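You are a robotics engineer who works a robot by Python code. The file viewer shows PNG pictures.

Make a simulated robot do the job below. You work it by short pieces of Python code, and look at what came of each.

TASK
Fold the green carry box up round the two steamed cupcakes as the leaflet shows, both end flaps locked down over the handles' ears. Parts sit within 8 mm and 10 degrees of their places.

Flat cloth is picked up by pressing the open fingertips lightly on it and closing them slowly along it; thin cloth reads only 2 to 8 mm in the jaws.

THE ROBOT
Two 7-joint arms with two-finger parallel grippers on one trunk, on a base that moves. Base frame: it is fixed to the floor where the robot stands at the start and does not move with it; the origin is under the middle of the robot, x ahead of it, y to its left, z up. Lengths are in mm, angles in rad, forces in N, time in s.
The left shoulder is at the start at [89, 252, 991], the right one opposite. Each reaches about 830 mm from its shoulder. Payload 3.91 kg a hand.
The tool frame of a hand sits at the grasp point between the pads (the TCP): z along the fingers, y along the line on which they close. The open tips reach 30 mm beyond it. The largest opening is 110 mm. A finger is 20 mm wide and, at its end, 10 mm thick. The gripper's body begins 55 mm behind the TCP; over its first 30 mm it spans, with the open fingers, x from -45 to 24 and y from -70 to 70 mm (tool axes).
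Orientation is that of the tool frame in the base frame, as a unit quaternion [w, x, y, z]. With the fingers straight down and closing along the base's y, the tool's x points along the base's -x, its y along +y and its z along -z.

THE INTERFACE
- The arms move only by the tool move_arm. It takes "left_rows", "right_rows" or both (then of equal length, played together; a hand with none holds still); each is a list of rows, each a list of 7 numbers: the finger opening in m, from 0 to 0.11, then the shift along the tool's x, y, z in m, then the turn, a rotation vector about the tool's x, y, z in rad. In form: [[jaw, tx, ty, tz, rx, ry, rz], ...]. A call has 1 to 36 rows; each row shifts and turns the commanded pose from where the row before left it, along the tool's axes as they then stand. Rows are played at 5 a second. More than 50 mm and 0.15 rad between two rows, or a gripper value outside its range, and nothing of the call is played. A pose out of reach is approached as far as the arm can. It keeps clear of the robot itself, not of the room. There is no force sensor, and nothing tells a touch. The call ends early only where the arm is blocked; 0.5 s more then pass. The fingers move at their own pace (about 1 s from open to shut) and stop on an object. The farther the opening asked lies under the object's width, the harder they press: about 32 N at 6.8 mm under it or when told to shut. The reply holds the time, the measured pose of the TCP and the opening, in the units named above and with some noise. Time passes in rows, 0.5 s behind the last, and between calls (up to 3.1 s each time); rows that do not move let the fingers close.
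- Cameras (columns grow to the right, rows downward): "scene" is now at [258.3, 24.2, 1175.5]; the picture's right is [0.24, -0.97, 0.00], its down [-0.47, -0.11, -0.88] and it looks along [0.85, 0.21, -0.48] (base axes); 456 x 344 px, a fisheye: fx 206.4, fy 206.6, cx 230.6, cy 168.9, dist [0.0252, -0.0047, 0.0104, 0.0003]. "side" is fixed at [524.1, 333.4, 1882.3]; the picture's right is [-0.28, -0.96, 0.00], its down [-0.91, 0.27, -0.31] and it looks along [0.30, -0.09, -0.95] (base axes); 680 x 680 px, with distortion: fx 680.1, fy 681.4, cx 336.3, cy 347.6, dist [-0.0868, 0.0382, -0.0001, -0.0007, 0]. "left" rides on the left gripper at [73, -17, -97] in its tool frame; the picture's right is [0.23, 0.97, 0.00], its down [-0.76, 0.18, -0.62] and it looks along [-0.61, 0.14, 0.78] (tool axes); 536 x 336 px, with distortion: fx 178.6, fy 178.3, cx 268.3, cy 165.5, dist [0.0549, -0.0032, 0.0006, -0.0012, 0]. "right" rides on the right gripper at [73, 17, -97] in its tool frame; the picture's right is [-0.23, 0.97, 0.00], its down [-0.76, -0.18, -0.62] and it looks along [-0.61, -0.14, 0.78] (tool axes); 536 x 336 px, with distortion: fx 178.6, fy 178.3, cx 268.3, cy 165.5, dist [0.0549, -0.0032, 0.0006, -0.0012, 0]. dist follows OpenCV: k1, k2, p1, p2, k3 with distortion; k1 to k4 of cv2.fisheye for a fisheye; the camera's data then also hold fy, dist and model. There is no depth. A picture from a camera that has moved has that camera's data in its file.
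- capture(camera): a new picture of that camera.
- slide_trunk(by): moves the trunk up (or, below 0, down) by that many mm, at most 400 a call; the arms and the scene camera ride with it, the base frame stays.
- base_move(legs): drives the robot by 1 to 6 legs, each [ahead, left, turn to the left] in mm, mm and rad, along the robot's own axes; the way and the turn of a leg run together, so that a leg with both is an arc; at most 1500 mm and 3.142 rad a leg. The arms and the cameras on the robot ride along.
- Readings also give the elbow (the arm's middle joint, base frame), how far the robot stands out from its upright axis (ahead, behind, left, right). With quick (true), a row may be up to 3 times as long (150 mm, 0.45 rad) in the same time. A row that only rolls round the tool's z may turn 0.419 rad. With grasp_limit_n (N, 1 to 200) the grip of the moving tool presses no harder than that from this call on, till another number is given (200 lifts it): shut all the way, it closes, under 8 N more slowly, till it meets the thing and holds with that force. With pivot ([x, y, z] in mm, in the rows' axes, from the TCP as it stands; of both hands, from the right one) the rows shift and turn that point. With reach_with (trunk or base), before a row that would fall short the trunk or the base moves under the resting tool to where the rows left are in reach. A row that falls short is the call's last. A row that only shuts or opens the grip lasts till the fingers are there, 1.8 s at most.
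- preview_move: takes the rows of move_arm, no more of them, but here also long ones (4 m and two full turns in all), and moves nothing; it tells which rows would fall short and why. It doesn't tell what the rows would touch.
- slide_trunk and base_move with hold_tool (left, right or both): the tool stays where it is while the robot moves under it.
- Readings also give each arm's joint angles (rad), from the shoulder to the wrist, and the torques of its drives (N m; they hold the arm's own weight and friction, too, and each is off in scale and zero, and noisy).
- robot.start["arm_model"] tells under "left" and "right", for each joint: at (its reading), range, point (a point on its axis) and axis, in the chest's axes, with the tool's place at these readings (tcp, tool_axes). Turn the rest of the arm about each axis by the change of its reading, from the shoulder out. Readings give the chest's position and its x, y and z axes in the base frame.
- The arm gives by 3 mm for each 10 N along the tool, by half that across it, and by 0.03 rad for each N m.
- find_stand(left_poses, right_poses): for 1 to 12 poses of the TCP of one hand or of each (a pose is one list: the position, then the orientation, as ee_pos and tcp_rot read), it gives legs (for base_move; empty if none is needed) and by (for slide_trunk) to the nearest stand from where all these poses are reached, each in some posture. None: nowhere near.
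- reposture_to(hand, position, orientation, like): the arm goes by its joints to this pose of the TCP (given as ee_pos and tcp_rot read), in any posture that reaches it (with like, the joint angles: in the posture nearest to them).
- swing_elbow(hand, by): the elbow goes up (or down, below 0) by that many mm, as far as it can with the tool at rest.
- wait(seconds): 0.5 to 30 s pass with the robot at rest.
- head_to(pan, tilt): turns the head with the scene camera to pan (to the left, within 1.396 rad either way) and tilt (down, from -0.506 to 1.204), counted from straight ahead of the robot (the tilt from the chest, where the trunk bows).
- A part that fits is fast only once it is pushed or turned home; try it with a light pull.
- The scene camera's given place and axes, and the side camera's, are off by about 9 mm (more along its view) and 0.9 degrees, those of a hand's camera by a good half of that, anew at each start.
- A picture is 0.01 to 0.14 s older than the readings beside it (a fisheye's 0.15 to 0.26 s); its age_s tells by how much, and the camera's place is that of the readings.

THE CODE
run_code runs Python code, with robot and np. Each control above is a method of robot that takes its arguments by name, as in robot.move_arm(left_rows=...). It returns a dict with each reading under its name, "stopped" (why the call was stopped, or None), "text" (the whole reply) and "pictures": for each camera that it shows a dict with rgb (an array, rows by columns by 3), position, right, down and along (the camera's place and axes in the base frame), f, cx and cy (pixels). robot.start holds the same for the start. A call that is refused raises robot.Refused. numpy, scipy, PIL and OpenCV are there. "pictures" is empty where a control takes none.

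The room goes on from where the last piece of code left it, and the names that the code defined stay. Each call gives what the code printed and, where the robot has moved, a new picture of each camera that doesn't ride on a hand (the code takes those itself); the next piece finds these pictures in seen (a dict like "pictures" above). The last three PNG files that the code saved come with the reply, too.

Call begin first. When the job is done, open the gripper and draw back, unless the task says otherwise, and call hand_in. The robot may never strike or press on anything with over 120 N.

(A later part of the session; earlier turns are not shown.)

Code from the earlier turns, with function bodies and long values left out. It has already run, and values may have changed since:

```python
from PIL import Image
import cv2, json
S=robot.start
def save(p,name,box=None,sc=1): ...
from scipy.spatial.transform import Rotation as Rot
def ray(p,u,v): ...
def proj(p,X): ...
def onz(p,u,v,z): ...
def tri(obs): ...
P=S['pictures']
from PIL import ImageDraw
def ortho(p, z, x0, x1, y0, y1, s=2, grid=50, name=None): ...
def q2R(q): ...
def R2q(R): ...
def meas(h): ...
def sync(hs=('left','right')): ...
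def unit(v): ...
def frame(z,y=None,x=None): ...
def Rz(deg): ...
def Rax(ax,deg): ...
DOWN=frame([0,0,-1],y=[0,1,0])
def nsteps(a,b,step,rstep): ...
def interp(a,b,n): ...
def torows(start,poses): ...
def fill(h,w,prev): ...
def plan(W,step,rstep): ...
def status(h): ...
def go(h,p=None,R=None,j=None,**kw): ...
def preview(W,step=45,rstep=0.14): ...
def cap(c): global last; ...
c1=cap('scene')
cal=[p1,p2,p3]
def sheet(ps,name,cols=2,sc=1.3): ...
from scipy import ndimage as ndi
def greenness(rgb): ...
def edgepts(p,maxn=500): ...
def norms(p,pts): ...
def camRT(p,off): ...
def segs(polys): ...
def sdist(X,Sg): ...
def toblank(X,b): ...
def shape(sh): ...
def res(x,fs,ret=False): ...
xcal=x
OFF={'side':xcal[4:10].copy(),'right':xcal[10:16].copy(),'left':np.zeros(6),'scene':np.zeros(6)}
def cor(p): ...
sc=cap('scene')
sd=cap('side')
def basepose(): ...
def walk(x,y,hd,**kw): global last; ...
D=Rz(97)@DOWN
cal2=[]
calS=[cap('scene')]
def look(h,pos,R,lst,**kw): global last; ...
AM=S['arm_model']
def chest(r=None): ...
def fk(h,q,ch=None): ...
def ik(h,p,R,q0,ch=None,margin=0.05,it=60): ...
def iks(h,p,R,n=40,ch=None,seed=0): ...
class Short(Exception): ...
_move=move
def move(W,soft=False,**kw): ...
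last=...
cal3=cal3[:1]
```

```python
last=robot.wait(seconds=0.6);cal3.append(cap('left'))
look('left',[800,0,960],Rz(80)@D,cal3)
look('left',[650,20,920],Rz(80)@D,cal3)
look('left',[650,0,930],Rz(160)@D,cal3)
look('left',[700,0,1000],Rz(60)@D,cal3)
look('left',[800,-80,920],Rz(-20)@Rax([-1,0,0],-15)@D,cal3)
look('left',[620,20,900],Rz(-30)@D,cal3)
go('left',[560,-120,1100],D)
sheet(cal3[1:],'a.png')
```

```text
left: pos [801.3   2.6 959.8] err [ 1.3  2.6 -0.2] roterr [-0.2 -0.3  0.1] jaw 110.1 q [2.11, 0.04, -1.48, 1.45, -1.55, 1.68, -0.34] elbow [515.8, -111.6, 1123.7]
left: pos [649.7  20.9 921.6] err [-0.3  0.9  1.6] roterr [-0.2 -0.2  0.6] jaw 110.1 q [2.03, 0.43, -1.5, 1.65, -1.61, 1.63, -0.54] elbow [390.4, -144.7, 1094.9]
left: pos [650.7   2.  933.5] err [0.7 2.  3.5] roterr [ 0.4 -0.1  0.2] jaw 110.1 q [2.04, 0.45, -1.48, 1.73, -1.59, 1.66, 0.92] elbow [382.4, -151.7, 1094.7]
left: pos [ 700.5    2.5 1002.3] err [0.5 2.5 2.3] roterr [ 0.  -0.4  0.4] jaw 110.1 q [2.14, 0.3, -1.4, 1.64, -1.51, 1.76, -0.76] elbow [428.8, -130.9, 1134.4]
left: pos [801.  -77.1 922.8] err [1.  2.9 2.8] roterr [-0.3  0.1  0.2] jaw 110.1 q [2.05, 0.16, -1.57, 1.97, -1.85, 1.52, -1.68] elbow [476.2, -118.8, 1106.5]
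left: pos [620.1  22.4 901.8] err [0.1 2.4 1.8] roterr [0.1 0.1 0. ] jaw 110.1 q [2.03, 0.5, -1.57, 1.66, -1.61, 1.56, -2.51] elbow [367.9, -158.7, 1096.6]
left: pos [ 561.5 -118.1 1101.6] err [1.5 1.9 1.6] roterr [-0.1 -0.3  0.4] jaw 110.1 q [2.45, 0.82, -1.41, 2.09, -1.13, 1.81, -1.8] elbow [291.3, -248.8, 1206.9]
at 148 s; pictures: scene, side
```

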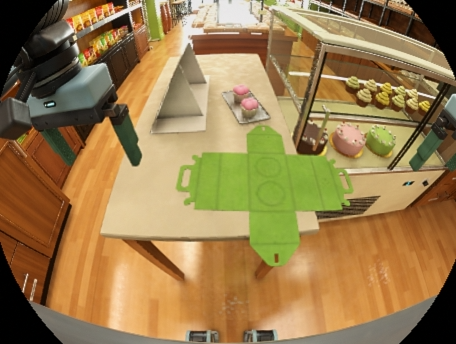

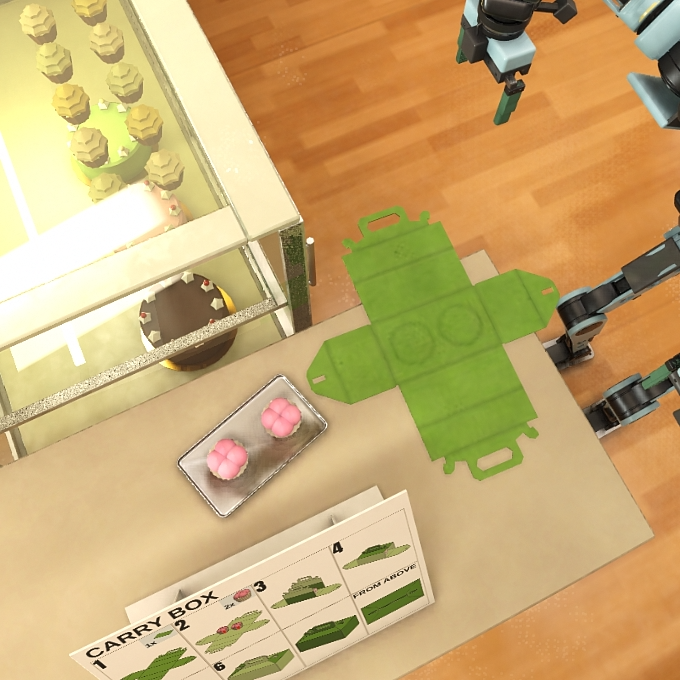

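```python
views=[P['side'],sd]+cal+cal2+cal3+calS+[P['scene'],sc]
E=[norms(p,edgepts(p,900 if p['cam']=='side' else 350)) for p in views]
cams=['side','right','left','scene']
OUT0=np.array([(0,248.2),(36,248.2),(44,240),(44,211),(60.8,205.1),(67.3,217.3),(75.7,221.1),(83.7,217.2),(83,209.1),(79.5,202.2),(75,203),(73.3,191.5),(94.7,191.5),(94.7,57.5),(179.1,57.5),(228.5,17.1),(230.5,0)])
HOLE0=np.array([(0,235.8),(26.1,235.7),(32.2,226),(26.2,215.7),(0,215.6)]);SLOT0=np.array([(202,0),(202,4.7),(224,4.7),(224,0)])
sh0=np.r_[OUT0.ravel(),HOLE0.ravel(),SLOT0.ravel()]
def backp(p,n,off,b):
    o,R=camRT(p,off);d=n@R.T;t=(b[3]-o[2])/d[:,2];X=o+d*t[:,None]
    return toblank(X,b),p['f']/np.abs(t)*np.minimum(1,np.abs(d[:,2])/np.linalg.norm(d,axis=1)*1.2)
def nearest(X,Sg):
    a=Sg[:,0];d=Sg[:,1]-a;t=np.clip(((X[:,None]-a)*d).sum(2)/(d*d).sum(1),0,1)
    D_=np.linalg.norm(X[:,None]-(a+t[...,None]*d),axis=2);return D_.argmin(1),D_.min(1)
NV=len(views)
def unpack(x): return x[:4],x[4:28].reshape(4,6),x[28:28+len(sh0)],x[28+len(sh0):].reshape(NV,6)
x=np.r_[xcal[:4],xcal[4:16],np.zeros(12),sh0,np.zeros(NV*6)]
def fitonce(x,thr,wn):
    b,of,sh,nu=unpack(x);Sg=segs(shape(sh));C=[]
    for i,(p,n) in enumerate(zip(views,E)):
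        U,w=backp(p,n,of[cams.index(p['cam'])]+nu[i],b);k,dd=nearest(np.abs(U),Sg)
        m=(dd*np.minimum(w,1)<thr)&(U[:,1]<125)&(w>0.12)&(dd<25);C.append((n[m],k[m],np.minimum(w[m],1.2)))
    def one(i,b,off,Sg):
        n,k,w=C[i];U=np.abs(backp(views[i],n,off,b)[0]);a=Sg[k,0];d=Sg[k,1]-a;d=d/np.linalg.norm(d,axis=1)[:,None];e=U-a
        return (d[:,0]*e[:,1]-d[:,1]*e[:,0])*w
    n=len(x);H=np.zeros((n,n));g=np.zeros(n);med=[]
    for i,p in enumerate(views):
        ci=cams.index(p['cam']);off=of[ci]+nu[i];r0=one(i,b,off,Sg)
        if len(r0)==0: med.append(-1);continue
        med.append(round(float(np.median(np.abs(r0))),2))
        J=np.zeros((len(r0),n))
        for j in range(4): J[:,j]=(one(i,b+np.eye(4)[j]*.01,off,Sg)-r0)/.01
        for j in range(6): J[:,4+ci*6+j]=J[:,28+len(sh0)+i*6+j]=(one(i,b,off+np.eye(6)[j]*.01,Sg)-r0)/.01
        if thr<3:
            for j in range(len(sh0)): J[:,28+j]=(one(i,b,off,segs(shape(sh+np.eye(len(sh0))[j]*.01)))-r0)/.01
        W=1/(1+(r0/(thr/3))**2)*0.5
        H+=J.T@(J*W[:,None]);g+=J.T@(W*r0)
    sig=np.r_[[1e3]*4,[6,6,12,12,12,12],[4,4,7,7,7,7],[4,4,7,7,7,7],[6,6,12,12,12,12],[1.0]*len(sh0),np.tile([.5,.5,.5,1.5,1.5,1.5],NV)*wn]
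    x0=np.r_[x[:4],np.zeros(24),sh0,np.zeros(NV*6)]
    H+=np.diag(1/sig**2);g+=(x-x0)/sig**2
    return x-np.linalg.solve(H,g),med,np.sqrt(np.diag(np.linalg.inv(H)))
for thr,wn in [(12,.1)]*4+[(5,.5)]*4+[(2,1)]*5:
    x,med,sdv=fitonce(x,thr,wn)
b,of,sh,nu=unpack(x);print(b,sdv[:4]);print(of);print(med);print(shape(sh));print(nu)
```

```text
[832.7  65.5  95.2 821. ] [0.2 0.2 1.  0.8]
[[ -7.3   5.3 -15.3   5.9   8.2  -2.2]
 [  2.   -6.   -8.   -1.1   2.4   0.2]
 [ -1.4  -0.6  -8.8   0.2   6.1  -0.4]
 [ -7.3  -4.5   5.4  11.    9.9   1.9]]
[0.15, 0.16, 0.09, 0.15, 0.18, 0.1, 0.18, 0.06, 0.08, 0.15, 0.14, 0.12, 0.11, 0.21, 0.12, 0.18, 0.18, 0.17, 0.1, 0.09, 0.31, 0.15, 0.1, 0.11, 0.18, 0.13, 0.18, 0.15, 0.14, 0.17, 0.18, 0.2, 0.19, 0.18, 0.33, 0.45]
[array([[  0. , 247.8],
       [ 35.9, 247.6],
       [ 43.8, 239.8],
       [ 43.7, 210.8],
       [ 60.5, 204.7],
       [ 67.4, 216.8],
       [ 75.4, 220.7],
       [ 83.3, 217.1],
       [ 82.6, 209.4],
       [ 79.3, 202.2],
       [ 74.6, 202.4],
       [ 73.1, 191.3],
       [ 94.3, 190.9],
       [ 94.4,  57.9],
       [178.7,  57.5],
       [227.5,  17.1],
       [229.1,   0. ]]), array([[  0. , 235.6],
       [ 26. , 235.5],
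       [ 32.2, 225.6],
       [ 26.1, 215.3],
       [  0. , 215.2]]), array([[200.8,   0. ],
       [201.6,   4.9],
       [224. ,   5. ],
       [223.4,   0. ]])]
[[-0.   0.   0.   0.1  0.1 -0. ]
 [-0.   0.  -0.   0.   0.  -0. ]
 [ 0.  -0.2 -0.   0.9 -0.7  0.4]
 [-0.   0.   0.1  0.  -0.3 -0.9]
 [-0.2  0.2  0.  -0.5  0.3  0.5]
 [ 0.2  0.1 -0.1  0.2  0.9  1.3]
 [-1.3 -0.2  0.3  0.2 -1.8 -1.2]
 [ 0.1 -0.6 -0.3  1.5  0.1  0.3]
 [ 0.4 -0.2 -0.   0.2  0.8  0.4]
 [ 0.4  0.5 -0.4 -1.5  1.8  2.1]
 [ 0.1 -0.   0.5  0.1  0.4 -0.3]
 [ 0.1  0.1 -0.2 -0.5  0.2  0.2]
 [-0.3  0.   0.  -0.1 -0.4 -0.9]
 [ 0.2 -0.5 -0.3  1.1 -0.6  0.5]
 [ 0.5  0.4 -0.2 -0.7  1.5  0.4]
 [-0.4 -0.1  0.1 -0.4 -1.3 -1.8]
 [ 0.   0.2  0.7  0.2 -1.  -1. ]
 [ 0.6  0.1 -0.2 -0.5  0.9  0.8]
 [-0.4 -0.1  0.1  0.3 -1.6 -0.2]
 [ 0.1  0.2 -0.1 -0.6  0.7 -0.4]
 [ 0.3  0.1 -0.6 -0.2 -0.1  0.3]
 [-0.6 -0.7  0.5  1.2 -0.1  0.7]
 [-0.3 -0.3  0.1  0.8 -0.6 -0.7]
 [-0.3 -0.3 -0.1  0.3 -0.8 -0.1]
 [ 0.  -0.4  0.1  0.7  0.4 -0. ]
 [-0.1  0.4 -0.3 -0.6 -0.2 -0.4]
 [-0.1  0.3 -0.2 -1.1 -0.2  0.9]
 [-0.2 -0.  -0.2  0.1 -0.8  0.4]
 [ 0.3  0.4  0.4 -1.1  1.4 -0. ]
 [ 0.8  0.5  0.3 -0.2  1.2 -1. ]
 [-0.1 -0.2  0.1  1.  -0.4 -0. ]
 [ 0.3  0.2 -0.  -0.8  1.4 -0.2]
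 [-0.2 -0.2  0.2  1.1 -0.9  0.2]
 [-0.   0.   0.1 -0.3  0.1  0.1]
 [-0.1  0.1 -0.1 -0.4 -0.1 -0.2]
 [ 0.   0.1 -0.2 -0.4  0.2  0.2]]
at 148 s; pictures: none, as the robot has not moved
```

```python
for c,o in zip(cams,of): OFF[c]=o.copy()
SH=shape(sh);BL=b.copy()
def Bf(b=None):
    b=BL if b is None else b;c,s=np.cos(b[2]/1000),np.sin(b[2]/1000)
    return np.array([b[0],b[1],b[3]]),np.array([-s,c,0]),np.array([c,s,0])
def W_(u,v,h=0,b=None):
    o,U,V=Bf(b);return o+u*U+v*V+np.array([0,0,h])
def planeimg(p,o,A,B,ra,rb,s=3,grid=20):
    aa=np.arange(ra[0],ra[1],1/s);bb=np.arange(rb[1],rb[0],-1/s)
    X=o+aa[None,:,None]*A+bb[:,None,None]*B
    uv=proj(p,X.reshape(-1,3)).reshape(len(bb),len(aa),2).astype(np.float32)
    im=Image.fromarray(cv2.remap(p['rgb'],uv[...,0],uv[...,1],cv2.INTER_CUBIC));d=ImageDraw.Draw(im,'RGBA')
    if grid:
        for a_ in range(int(np.ceil(ra[0]/grid)*grid),int(ra[1]),grid):
            d.line([((a_-ra[0])*s,0),((a_-ra[0])*s,im.height)],fill=(0,0,255,45));d.text(((a_-ra[0])*s+2,2),str(a_),fill=(0,0,255,255))
        for b_ in range(int(np.ceil(rb[0]/grid)*grid),int(rb[1]),grid):
            d.line([(0,(rb[1]-b_)*s),(im.width,(rb[1]-b_)*s)],fill=(0,0,255,45));d.text((2,(rb[1]-b_)*s),str(b_),fill=(0,0,255,255))
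    return np.array(im)
o,U,V=Bf()
im=planeimg(cor(cal2[3]),o,V,U,(-260,260),(-240,240),2.6);save(im,'a.png')
# profiles
def prof(p,pts):
    uv=proj(cor(p),pts.reshape(-1,3)).reshape(*pts.shape[:2],2).astype(np.float32)
    return cv2.remap(p['rgb'][...,1].astype(np.float32),uv[...,0],uv[...,1],cv2.INTER_LINEAR).mean(1)
from scipy.signal import find_peaks
for p in (sd,cal2[0],cal2[3]):
    t=np.arange(-230,230,.25)
    f=prof(p,np.array([[W_(u,v) for u in np.r_[-90:-84,84:90,-4:4]] for v in t]));f=ndi.gaussian_filter1d(f,30)-ndi.gaussian_filter1d(f,3);print('v',t[find_peaks(f,height=1.5)[0]])
    f=prof(p,np.array([[W_(u,v) for v in np.r_[-15:-8,8:15]] for u in t]));f=ndi.gaussian_filter1d(f,30)-ndi.gaussian_filter1d(f,3);print('u',t[find_peaks(f,height=1.5)[0]])
ims=[]
for h,p in (('right',cal2[1]),('left',cal3[1])):
    q=cor(p);t=np.array(p['r'][h+'_ee_pos']);R=q2R(p['r'][h+'_tcp_rot'])
    im=Image.fromarray(p['rgb']).resize((536*4,336*4),Image.BICUBIC);d=ImageDraw.Draw(im)
    for pp,col in((q,'red'),(p,'blue')):
      for sy in(-1,1):
        pts=[t+R@np.array(k) for k in[(-10,55*sy,0),(-10,55*sy,30),(10,55*sy,30),(10,65*sy,30),(10,55*sy,30),(10,55*sy,0)]]
        d.line([tuple((k+.5)*4) for k in proj(pp,pts)],fill=col)
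    ims.append(np.array(im.crop((600,400,1600,900))))
sheet(ims,'b.png',1,1.3)
```

```text
v [-214.8 -191.  -136.5  -55.5   57.2  136.8  164.5  194.8  220.8]
u [-179.2  -96.5  -79.   -11.8   10.2   37.    77.    96.8  167.2  180.5
  227.8]
v [-213.8 -190.5 -175.8 -136.8 -100.8  -80.   -56.    56.8  136.   192.2
  212.5  222.5]
u [-209.5 -204.8 -178.2  -95.8  -78.2  -11.    10.5   77.5   96.8  180.8
  223.2]
v [-120.2 -104.2  -85.8  -55.2   49.    57.    83.   137.   163.8  196.5
  223. ]
u [-226.  -177.5  -95.   -77.5  -10.5   11.2   38.2   78.    97.5  137.
  168.   180.8]
at 148 s; pictures: a.png, b.png
```

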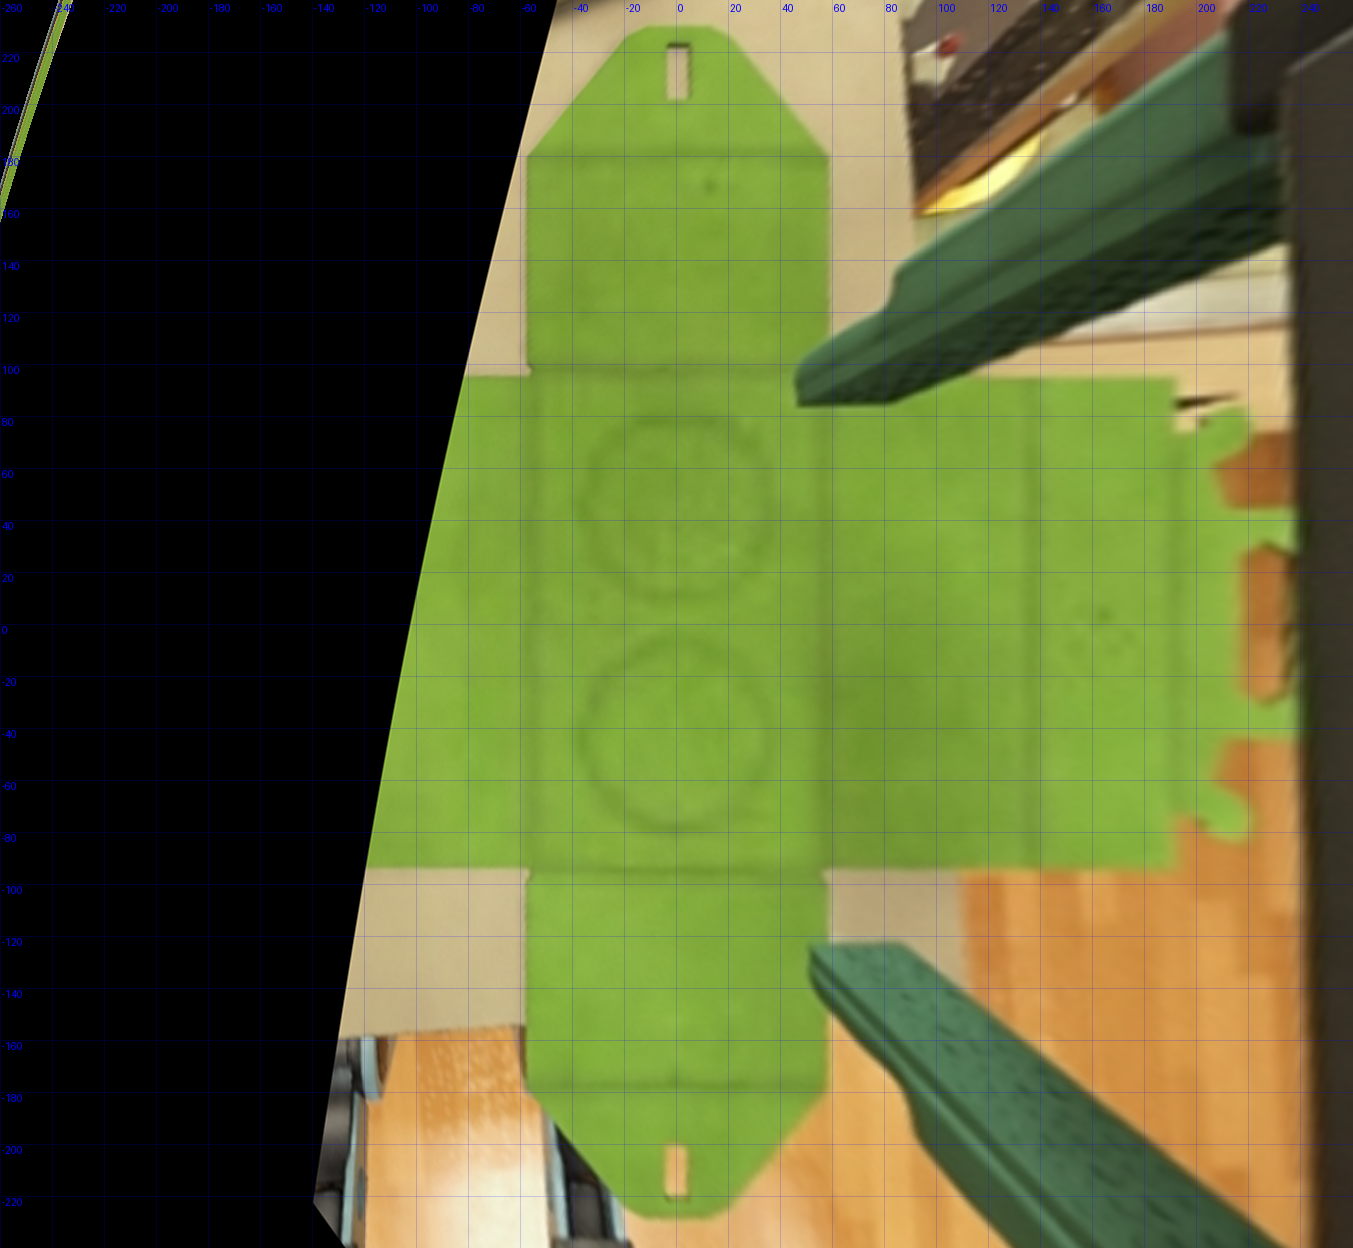

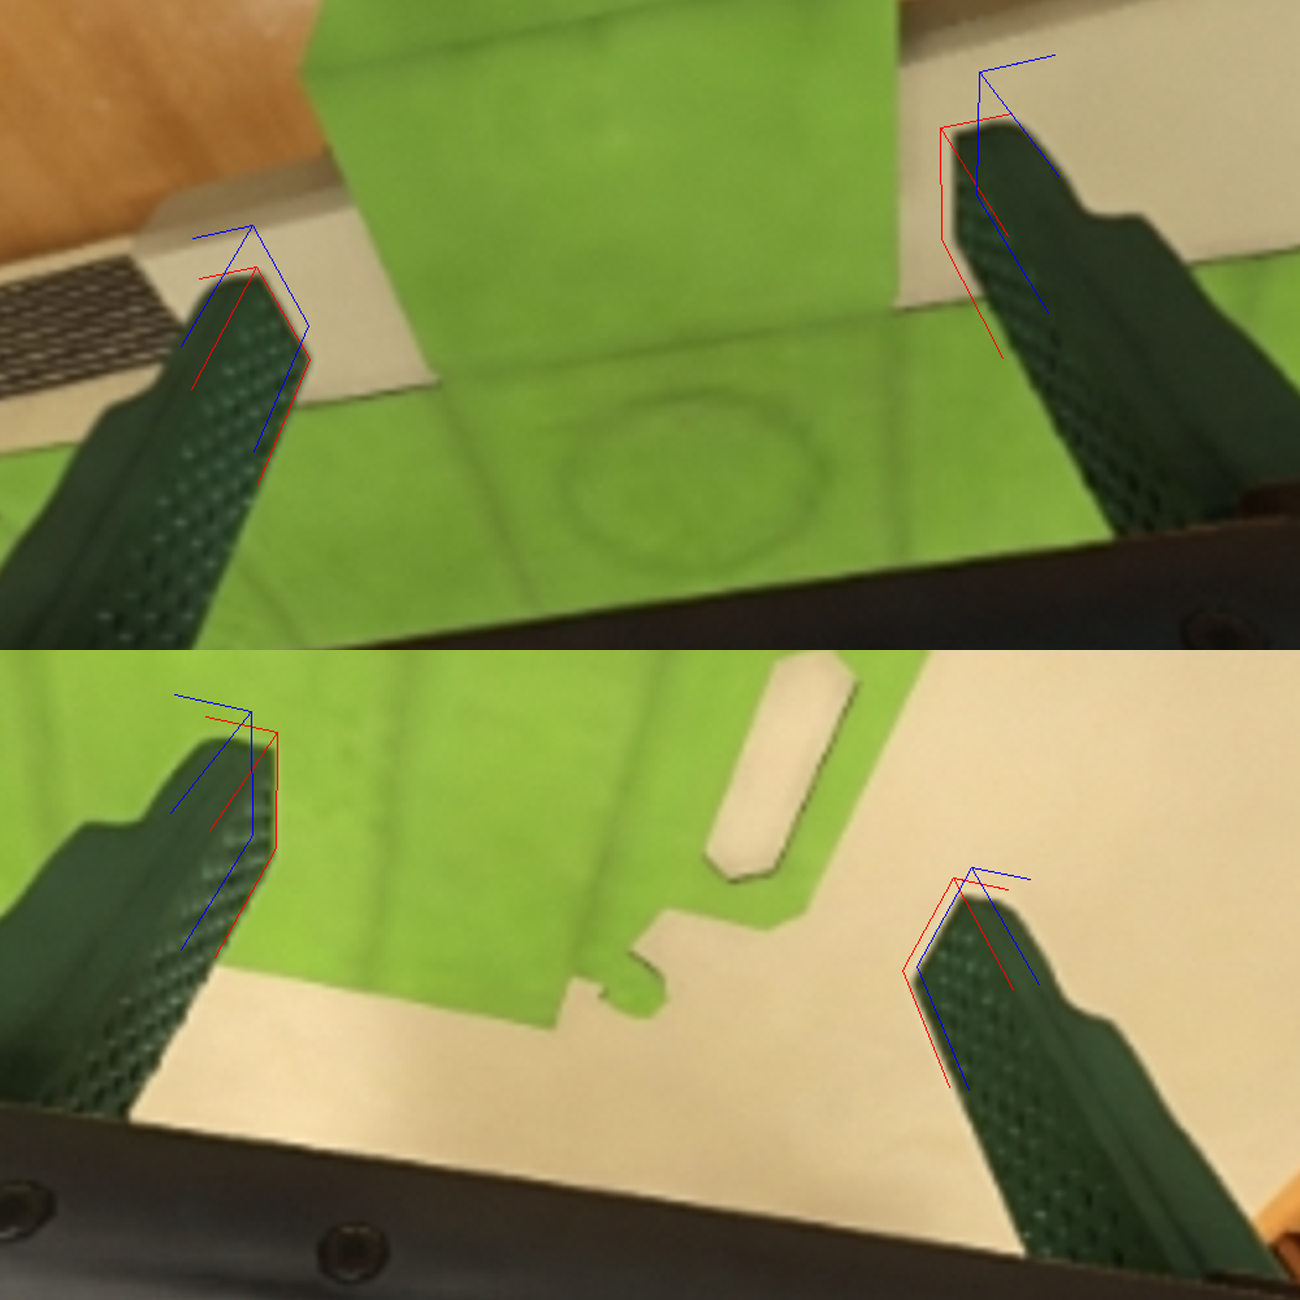

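```python
sc=cap('scene');sd=cap('side');SC=cor(sc);SD=cor(sd)
save(sc,'a.png',(205,70,285,140),14)
save(sd,'b.png',(170,365,340,530),7)
def pinkc(p,box):
    a=p['rgb'].astype(float);m=(a[...,0]>170)&(a[...,0]-a[...,1]>45)&(a[...,2]-a[...,1]>-5)
    mm=np.zeros_like(m);mm[box[1]:box[3],box[0]:box[2]]=True;lab,n=ndi.label(m&mm)
    return [(ndi.center_of_mass(lab==k)[::-1],int((lab==k).sum())) for k in range(1,n+1) if (lab==k).sum()>25]
print(pinkc(sd,(170,365,340,530)),pinkc(sc,(205,70,285,140)))
```

```text
[((np.float64(280.2387434554974), np.float64(416.85968586387435)), 955), ((np.float64(227.0154958677686), np.float64(457.4845041322314)), 968)] [((np.float64(240.7283950617284), np.float64(89.55555555555556)), 81), ((np.float64(249.22321428571428), np.float64(102.84821428571429)), 112)]
at 148 s; pictures: a.png, b.png
```

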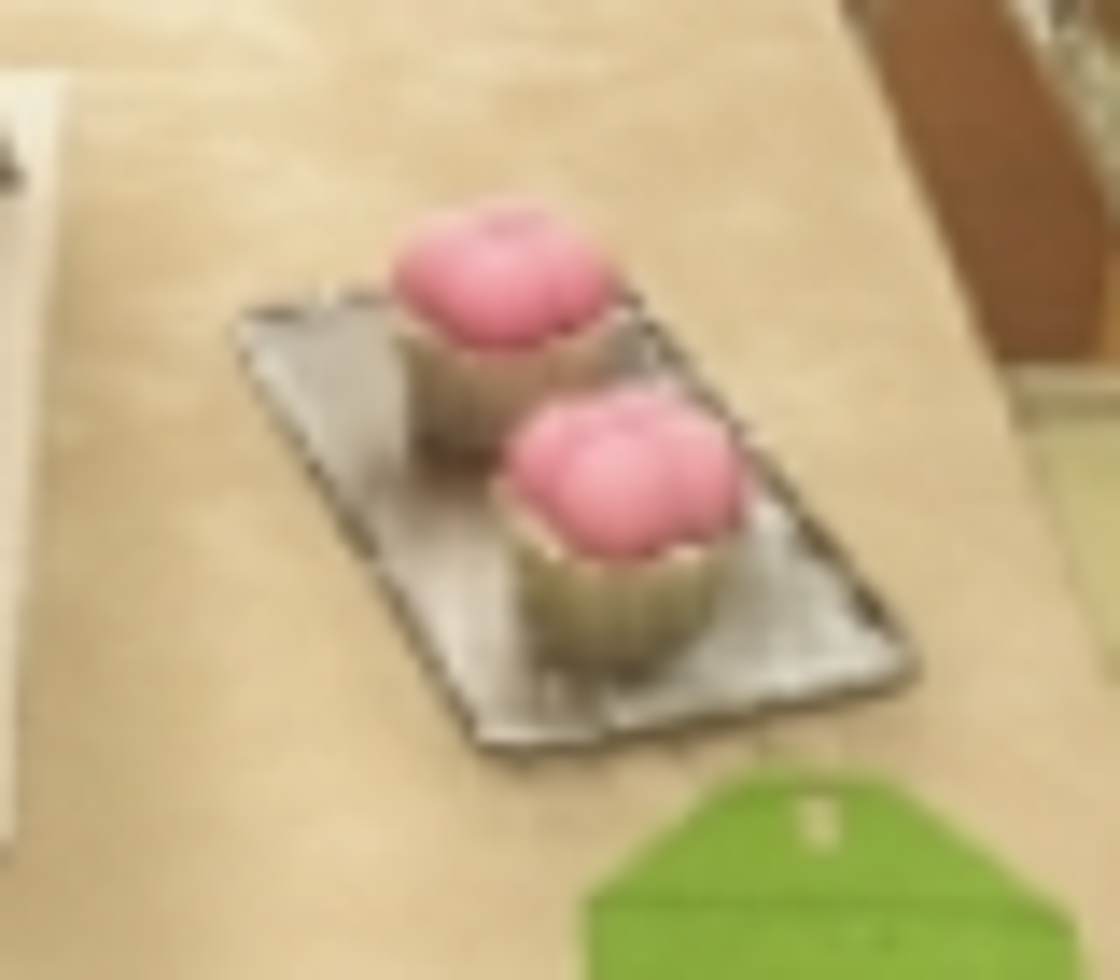

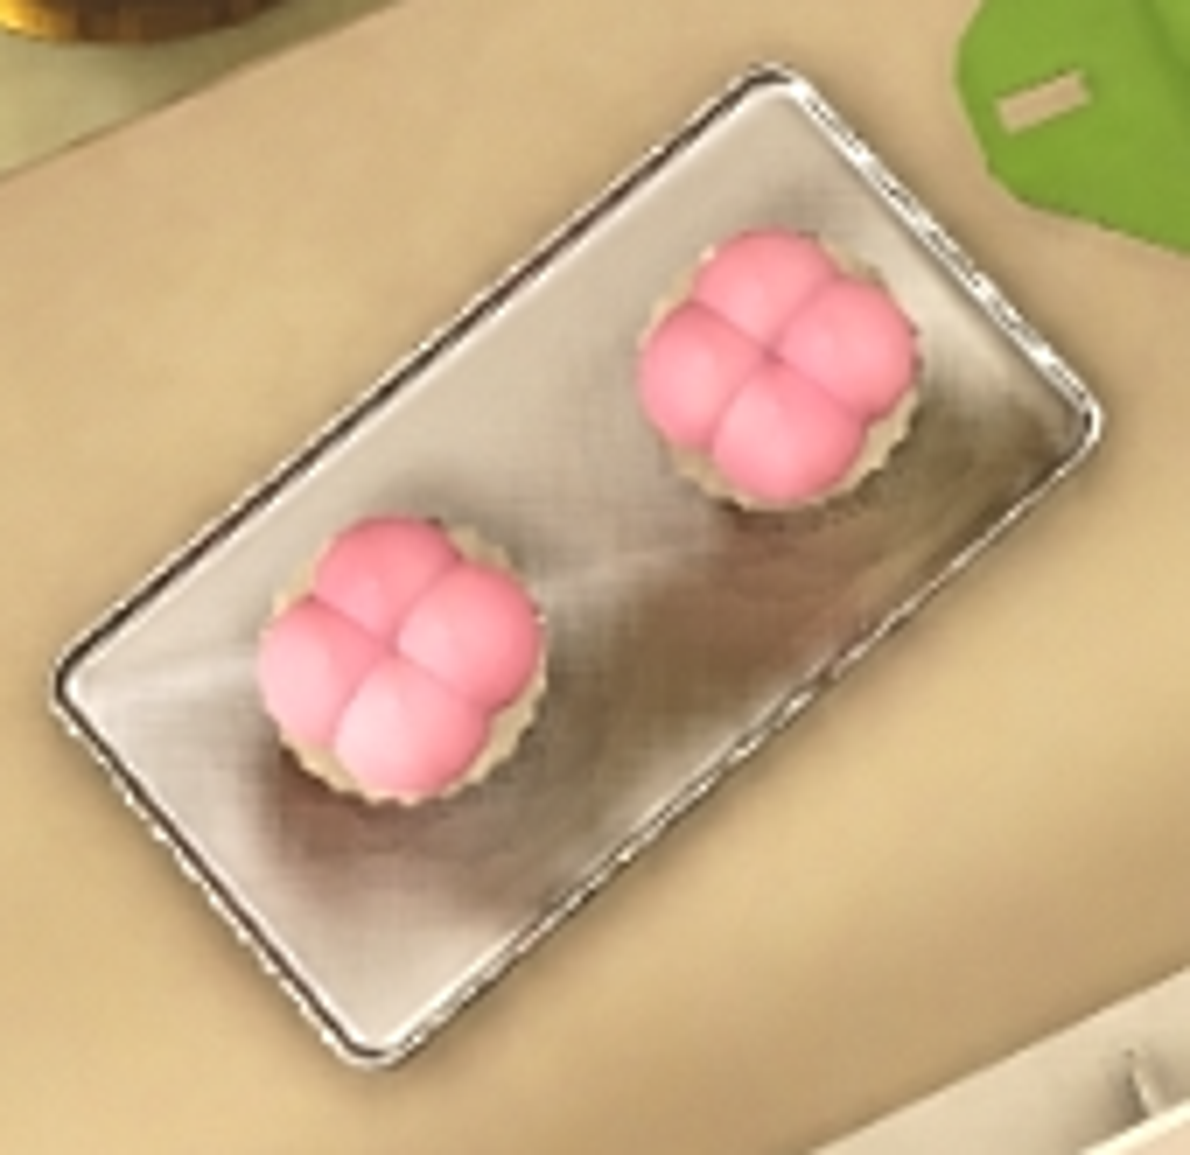

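```python
print(tri([(SD,280.2,416.9),(SC,249.2,102.8)]),tri([(SD,227,457.5),(SC,240.7,89.6)]))
print('top',tri([(SD,170+770/7-.5,365+358/7-.5),(SC,205+630/14-.5,70+418/14-.5)]))
K1=onz(SD,170+780/7-.5,365+372/7-.5,866);K2=onz(SD,170+404/7-.5,365+660/7-.5,866);print(K1,K2, onz(SD,170+922/7-.5,365+372/7-.5,866)-K1)
for k in [(770,68),(1100,420),(370,1065),(55,690)]: print(onz(SD,170+k[0]/7-.5,365+k[1]/7-.5,828))
# overlay a cupcake model
def ring(c,r,z,n=24): a=np.linspace(0,2*np.pi,n+1);return np.c_[c[0]+r*np.cos(a),c[1]+r*np.sin(a),np.full(n+1,z)]
def overlay(p,lines,box=None,s=3,cols=None):
    q=cor(p);H,W=p['rgb'].shape[:2];box=box or (0,0,W,H)
    im=Image.fromarray(p['rgb']).crop(box);im=im.resize((int(im.width*s),int(im.height*s)),Image.BICUBIC);d=ImageDraw.Draw(im)
    for i,L in enumerate(lines):
        L=np.array(L,float);L=np.vstack([np.linspace(L[k],L[k+1],5) for k in range(len(L)-1)])
        if ((L-q['position'])@q['along']).min()<10: continue
        d.line([((u+.5-box[0])*s,(v+.5-box[1])*s) for u,v in proj(q,L)],fill=(cols[i] if cols else 'red'))
    return np.array(im)
L=[ring(K,r,z) for K in(K1,K2) for r,z in((24,822),(31,866),(14,886))]
sheet([overlay(sc,L,(215,75,275,130),10),overlay(cal[0],L,(450,110,536,200),7),overlay(c1,L,(120,140,180,205),9)],'a.png',3,.8)
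def chest_at(x,y,hd,cx=52,cz=1118,bow=29.1):
    R=Rz(hd);return np.array([x,y,0])+R@np.array([cx,0,cz]),R@Rax([0,1,0],bow)
for st in [(800,-330,97),(780,-320,115),(760,-320,130)]:
  for tilt in (0,20,35):
    yaw=112
    R=Rz(yaw)@Rax([0,1,0],-tilt)@DOWN
    q,e,er=ik('right',np.r_[K2[:2],862],R,[2.3,.3,-1.7,1,-1.4,1.5,-2],chest_at(*st))
    f=fk('right',q,chest_at(*st));print(st,tilt,round(e),np.round(q,2).tolist(),f[2][3],f[2][5])
```

```text
(array([758.2, 353.1, 868.2]), [0.3, 0.3]) (array([720.5, 446.9, 866.6]), [0.3, 0.3])
top (array([757.8, 353.5, 882. ]), [0.9, 0.9])
[757.  352.3 866. ] [718.3 447.1 866. ] [ -8.8 -30.    0. ]
[836.2 336.1 828. ]
[734.6 285.5 828. ]
[641.2 479.5 828. ]
[741.  528.1 828. ]
(800, -330, 97) 0 105 [2.03, -0.09, -1.75, 0.48, -1.4, 1.4, -2.76] [ 942.6   88.2 1087.6] [ 770.2  342.1 1054.4]
(800, -330, 97) 20 51 [2.0, -0.1, -1.8, 0.48, -1.51, 1.07, -2.74] [ 941.5   86.9 1076.5] [ 769.2  338.7 1029.7]
(800, -330, 97) 35 5 [1.94, -0.26, -1.69, 0.15, -1.62, 0.82, -2.94] [ 890.7   64.  1060.5] [ 761.6  341.  1017.3]
(780, -320, 115) 0 9 [1.99, 0.17, -1.59, 0.3, -1.57, 1.46, -2.95] [ 862.5  161.4 1079.8] [ 722.6  435.3 1052.8]
(780, -320, 115) 20 0 [2.07, 0.49, -1.8, 1.0, -1.65, 1.08, -2.52] [ 967.6  183.3 1098.5] [ 742.6  386.7 1040.6]
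(780, -320, 115) 35 0 [2.1, 0.6, -1.9, 1.27, -1.97, 0.85, -2.18] [1006.3  182.5 1104.8] [ 759.3  345.8 1017.7]
(760, -320, 130) 0 0 [2.09, 0.85, -1.8, 1.03, -1.45, 1.39, -2.66] [ 930.2  228.7 1104.4] [ 718.3  447.  1052.1]
(760, -320, 130) 20 0 [2.15, 1.04, -1.88, 1.43, -1.75, 1.07, -2.35] [ 991.4  218.9 1112.9] [ 742.6  386.7 1040.6]
(760, -320, 130) 35 0 [2.18, 1.12, -1.97, 1.63, -2.11, 0.89, -2.05] [1019.5  210.4 1113. ] [ 759.1  346.  1017.7]
at 148 s; pictures: a.png
```

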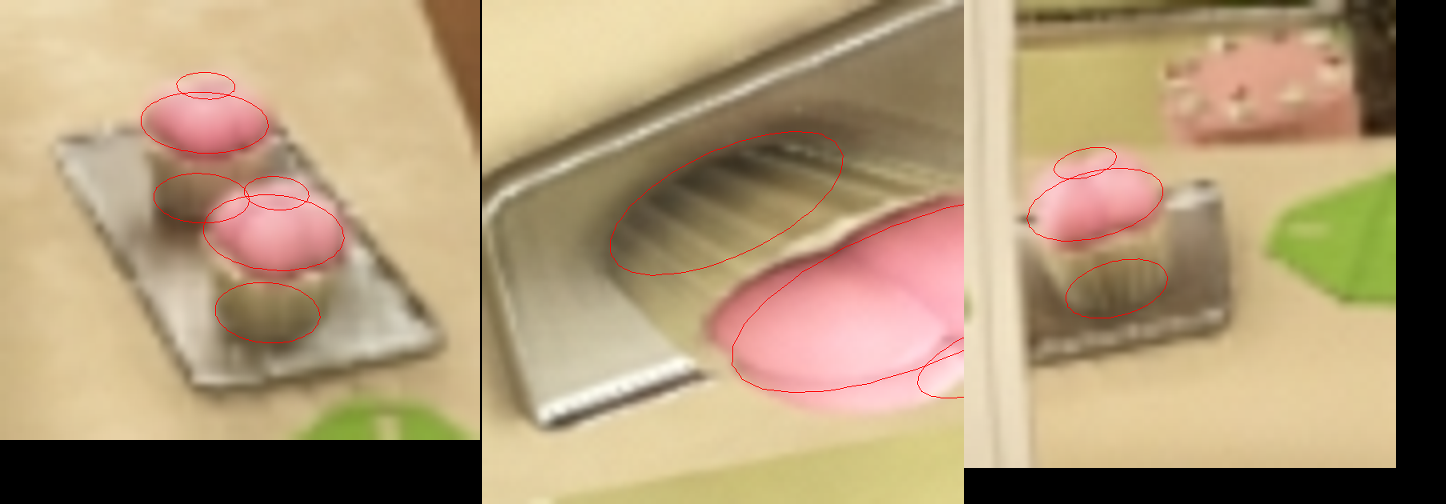

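```python
K1=np.array([758.3,352.7]);K2=np.array([720.0,447.0])
TA=np.radians(9.3);TX=np.array([np.cos(TA),np.sin(TA),0]);TY=np.array([-np.sin(TA),np.cos(TA),0])
def boxd(X,o,lo,hi):
    L=np.stack([(X-o)@TX,(X-o)@TY,X[:,2]],1);return np.linalg.norm(np.maximum(0,np.maximum(np.array(lo)-L,L-np.array(hi))),axis=1)
def spheres(h,q,ch=None):
    t,R,pts,ax=fk(h,q,ch);o=[]
    for a_,b_,r_ in((pts[1],pts[3],62),(pts[3],pts[4],60),(pts[4],pts[5],55)):
        o+=[np.r_[a_+(b_-a_)*s,r_] for s in np.linspace(0,1,6)]
    for k,r_ in(((0,0,-190),55),((0,0,-140),45),((-10,40,-85),38),((-10,-40,-85),38),((73,17 if h=='right' else -17,-105),25),((0,50,-20),20),((0,-50,-20),20),((0,50,15),15),((0,-50,15),15)):
        o.append(np.r_[t+R@np.array(k),r_])
    return np.array(o)
def clear(h,q=None,ch=None):
    s=spheres(h,last[h+'_joint angles'] if q is None else q,ch);X=s[:,:3]
    case=np.minimum(boxd(X,np.array([935,262,0]),(0,0,0),(1200,650,1135)),boxd(X,np.array([935,262,0]),(20,-35,850),(70,0,1080)))
    leaf=np.minimum(boxd(X,np.array([579,231,0]),(-60,0,820),(3,435,1075)),boxd(X,np.array([579,231,0]),(-170,0,820),(40,435,900)))
    tab=boxd(X,np.array([959,-70,0]),(-546,0,740),(0,1100,820))
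    return {k:int((v-s[:,3]).min()) for k,v in(('case',case),('leaf',leaf),('table',tab))}
walk(560,-400,106)
print(clear('right'),clear('left'))
last=robot.head_to(pan=-0.25,tilt=0.8)
```

```text
None [801.9, -484.2, 1.853]
stopped in leg 1: the robot was blocked (the scanner: something stands in the base's way); the commanded pose is now the measured one [568.4, -399.3, 1.856]
{'case': 172, 'leaf': 232, 'table': 250} {'case': 664, 'leaf': 323, 'table': 261}
at 157 s; pictures: scene, side
```

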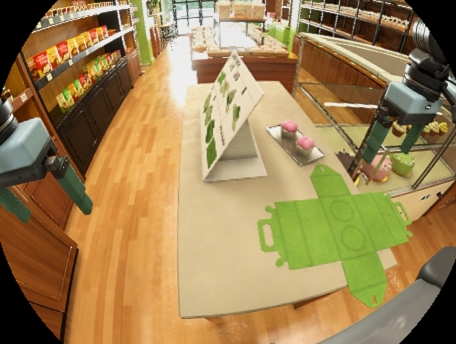

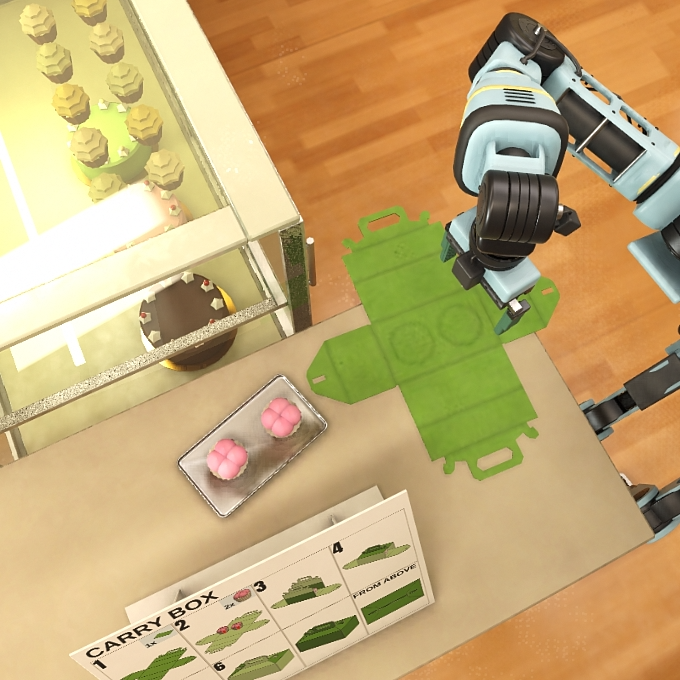

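```python
go('right',[850,60,1100],Rz(106)@DOWN)
walk(568,-399,126)
print(last['text'])
print(clear('right'),clear('left'))
for K in (K1,K2):
  for tilt in (0,15,25):
    R=Rz(100)@Rax([0,1,0],-tilt)@DOWN
    q,e,er=ik('right',np.r_[K,856],R,last['right_joint angles'])
    f=fk('right',q);print(tilt,round(e),np.round(q,2).tolist(),f[2][3],f[2][5],clear('right',q))
for u in (44.5,-44.5):
  for tilt in (0,15,25):
    R=Rz(100)@Rax([0,1,0],-tilt)@DOWN
    q,e,er=ik('right',W_(u,0,35),R,last['right_joint angles'])
    f=fk('right',q);print(tilt,round(e),np.round(q,2).tolist(),f[2][3],f[2][5],clear('right',q))
```

```text
right: pos [ 851.2   60.5 1101.1] err [1.2 0.5 1.1] roterr [-0.2 -0.   0.3] jaw 110.0 q [2.61, 1.39, -1.55, 2.08, -1.2, 1.99, -2.36] elbow [1081.4, -97.1, 1158.0]
None [569.3, -402.4, 2.193]
t: 159.4
left_ee_pos: [184.5, -196.2, 1100.4]
left_tcp_rot: [0.001, 0.887, -0.461, -0.002]
left_opening: 110.1
left_joint angles: [2.45, 0.813, -1.412, 2.089, -1.124, 1.806, -1.806]
left_joint torques: [13.67, -2.48, 6.38, -3.83, -0.05, 0.09, -0.15]
left_elbow: [10.2, -435.0, 1208.5]
right_ee_pos: [681.3, 128.4, 1100.6]
right_tcp_rot: [0.0, 0.888, -0.459, 0.001]
right_opening: 110.0
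right_joint angles: [2.611, 1.391, -1.555, 2.082, -1.196, 1.988, -2.358]
right_joint torques: [7.95, -6.43, 9.28, -3.79, 0.18, -0.17, -0.24]
right_elbow: [947.6, 54.1, 1156.4]
trunk travel left (down, up): [-375.0, 139.0]
robot x, y, heading: [569.3, -402.4, 2.193]
stands out: [436.0, 300.0, 541.0, 642.0]
chest position: [538.9, -358.9, 1120.8]
chest axes: [[-0.5137, 0.7083, -0.4841], [-0.8096, -0.587, 0.0002], [-0.284, 0.3921, 0.875]]
head pan, tilt: [-0.25, 0.801]
{'case': 130, 'leaf': 129, 'table': 241} {'case': 803, 'leaf': 439, 'table': 313}
0 0 [2.16, 1.26, -1.9, 1.25, -1.47, 1.34, -2.71] [ 905.3   89.4 1112.5] [ 758.2  352.6 1046.1] {'case': 37, 'leaf': 85, 'table': 6}
15 0 [2.2, 1.4, -1.93, 1.51, -1.69, 1.11, -2.53] [ 944.3   61.8 1110.8] [ 766.7  304.1 1039.7] {'case': 37, 'leaf': 85, 'table': 6}
25 0 [2.21, 1.48, -1.96, 1.65, -1.88, 0.97, -2.39] [ 963.6   44.7 1107.5] [ 772.   273.4 1028.4] {'case': 46, 'leaf': 84, 'table': 7}
0 13 [1.94, 0.89, -1.55, 0.61, -1.57, 1.43, -2.95] [ 790.9  130.9 1081.2] [ 716.3  428.5 1047.2] {'case': 91, 'leaf': 59, 'table': 6}
15 0 [2.07, 1.05, -1.84, 0.93, -1.5, 1.1, -2.8] [ 842.9  118.5 1101.8] [ 728.5  398.4 1039.6] {'case': 59, 'leaf': 64, 'table': 6}
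25 0 [2.09, 1.16, -1.88, 1.14, -1.66, 0.92, -2.62] [ 876.4  104.9 1104.5] [ 733.9  367.9 1028.3] {'case': 47, 'leaf': 63, 'table': 7}
0 0 [2.34, 2.01, -1.97, 2.26, -1.76, 1.51, -2.41] [1050.7 -103.  1069.4] [ 828.4  109.8 1046.1] {'case': 102, 'leaf': 175, 'table': 6}
15 0 [2.36, 2.17, -2.01, 2.4, -2.0, 1.36, -2.4] [1058.8 -152.8 1052.8] [ 836.9   61.4 1039.7] {'case': 117, 'leaf': 192, 'table': 6}
25 4 [2.38, 2.28, -2.06, 2.46, -2.17, 1.23, -2.41] [1058.9 -187.  1039.3] [ 844.6   34.9 1027.5] {'case': 116, 'leaf': 190, 'table': 6}
0 15 [2.34, 2.26, -1.99, 2.46, -1.81, 1.58, -2.45] [1060.7 -182.  1048.7] [ 845.5   39.3 1042.2] {'case': 156, 'leaf': 235, 'table': 1}
15 41 [2.43, 2.45, -2.02, 2.46, -1.96, 1.44, -2.63] [1049.9 -238.2 1014.6] [ 876.8   17.  1029.1] {'case': 146, 'leaf': 250, 'table': -9}
25 55 [2.22, 2.52, -2.02, 2.46, -2.03, 1.05, -2.68] [1054.6 -271.3 1061.2] [ 899.7   -9.1 1010.8] {'case': 149, 'leaf': 257, 'table': -15}
at 159 s; pictures: scene, side
```

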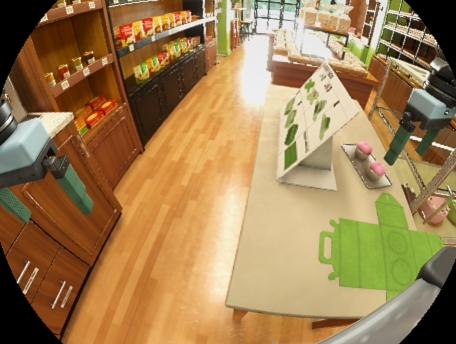

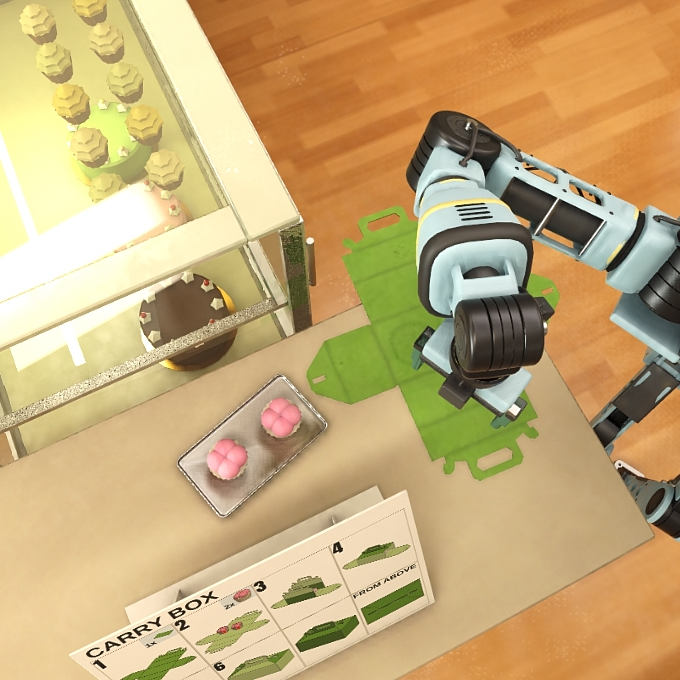

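```python
D=Rz(95.5)@DOWN
last=robot.swing_elbow(hand='right',by=120);print(last['stopped'],last['right_elbow'],last['right_joint angles']);sync()
go('right',[740,200,1020],D,90);print(clear('right'))
go('right',[750,280,980],D);print(clear('right'))
```

```text
None [954.3, 48.6, 1174.0] [2.911, 1.382, -1.888, 2.084, -1.175, 1.93, -2.381]
right: pos [ 739.6  199.5 1019.3] err [-0.4 -0.5 -0.7] roterr [-0.1  0.2 -0.1] jaw 89.7 q [2.72, 1.54, -1.9, 1.95, -1.44, 1.85, -2.19] elbow [980.3, 27.7, 1121.0]
{'case': 95, 'leaf': 85, 'table': 169}
right: pos [750.2 279.1 982.7] err [ 0.2 -0.9  2.7] roterr [-0.   0.3 -0.3] jaw 89.7 q [2.58, 1.43, -1.95, 1.64, -1.49, 1.69, -2.41] elbow [954.4, 52.2, 1131.4]
{'case': 58, 'leaf': 93, 'table': 131}
at 163 s; pictures: scene, side
```

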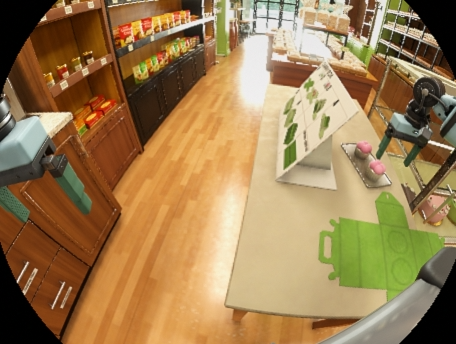

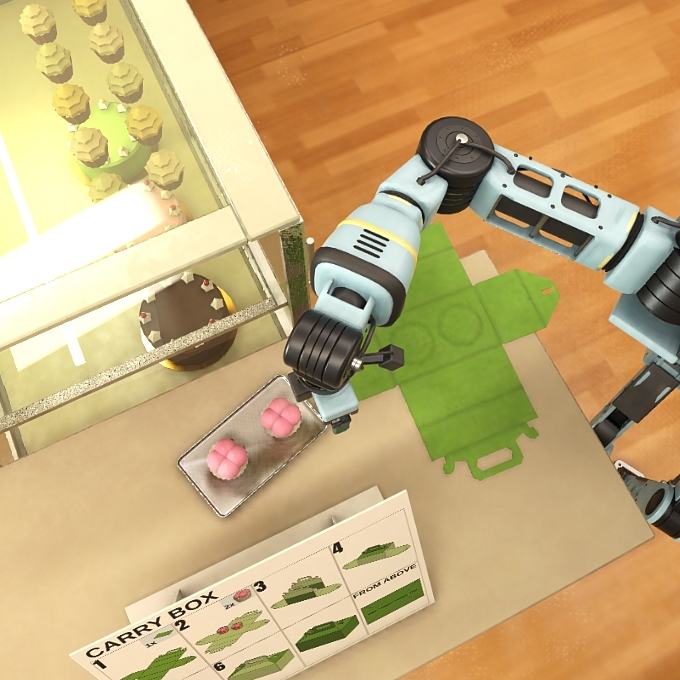

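```python
walk(560,-470,125.6)
go('right',[755,290,960],D);print(clear('right'))
go('right',[*K1,945],D);print(clear('right'))
p=cap('right')
L=[ring(K,r,z) for K in(K1,K2) for r,z in((24,822),(31.5,858),(14,884))]
save(overlay(p,L,(120,40,440,260),4),'a.png')
```

```text
None [558.6, -464.5, 2.201]
right: pos [754.  289.9 959.2] err [-1.  -0.1 -0.8] roterr [-0.1  0.2 -0.2] jaw 89.7 q [2.45, 1.26, -1.96, 1.23, -1.45, 1.58, -2.66] elbow [900.6, 18.9, 1145.0]
{'case': 80, 'leaf': 87, 'table': 109}
right: pos [755.2 352.  943.8] err [-3.1 -0.7 -1.2] roterr [-0.2  0.2 -0.3] jaw 89.7 q [2.3, 1.02, -1.93, 0.74, -1.36, 1.54, -2.92] elbow [828.6, 52.9, 1139.2]
{'case': 82, 'leaf': 93, 'table': 93}
at 167 s; pictures: scene, side, a.png
```

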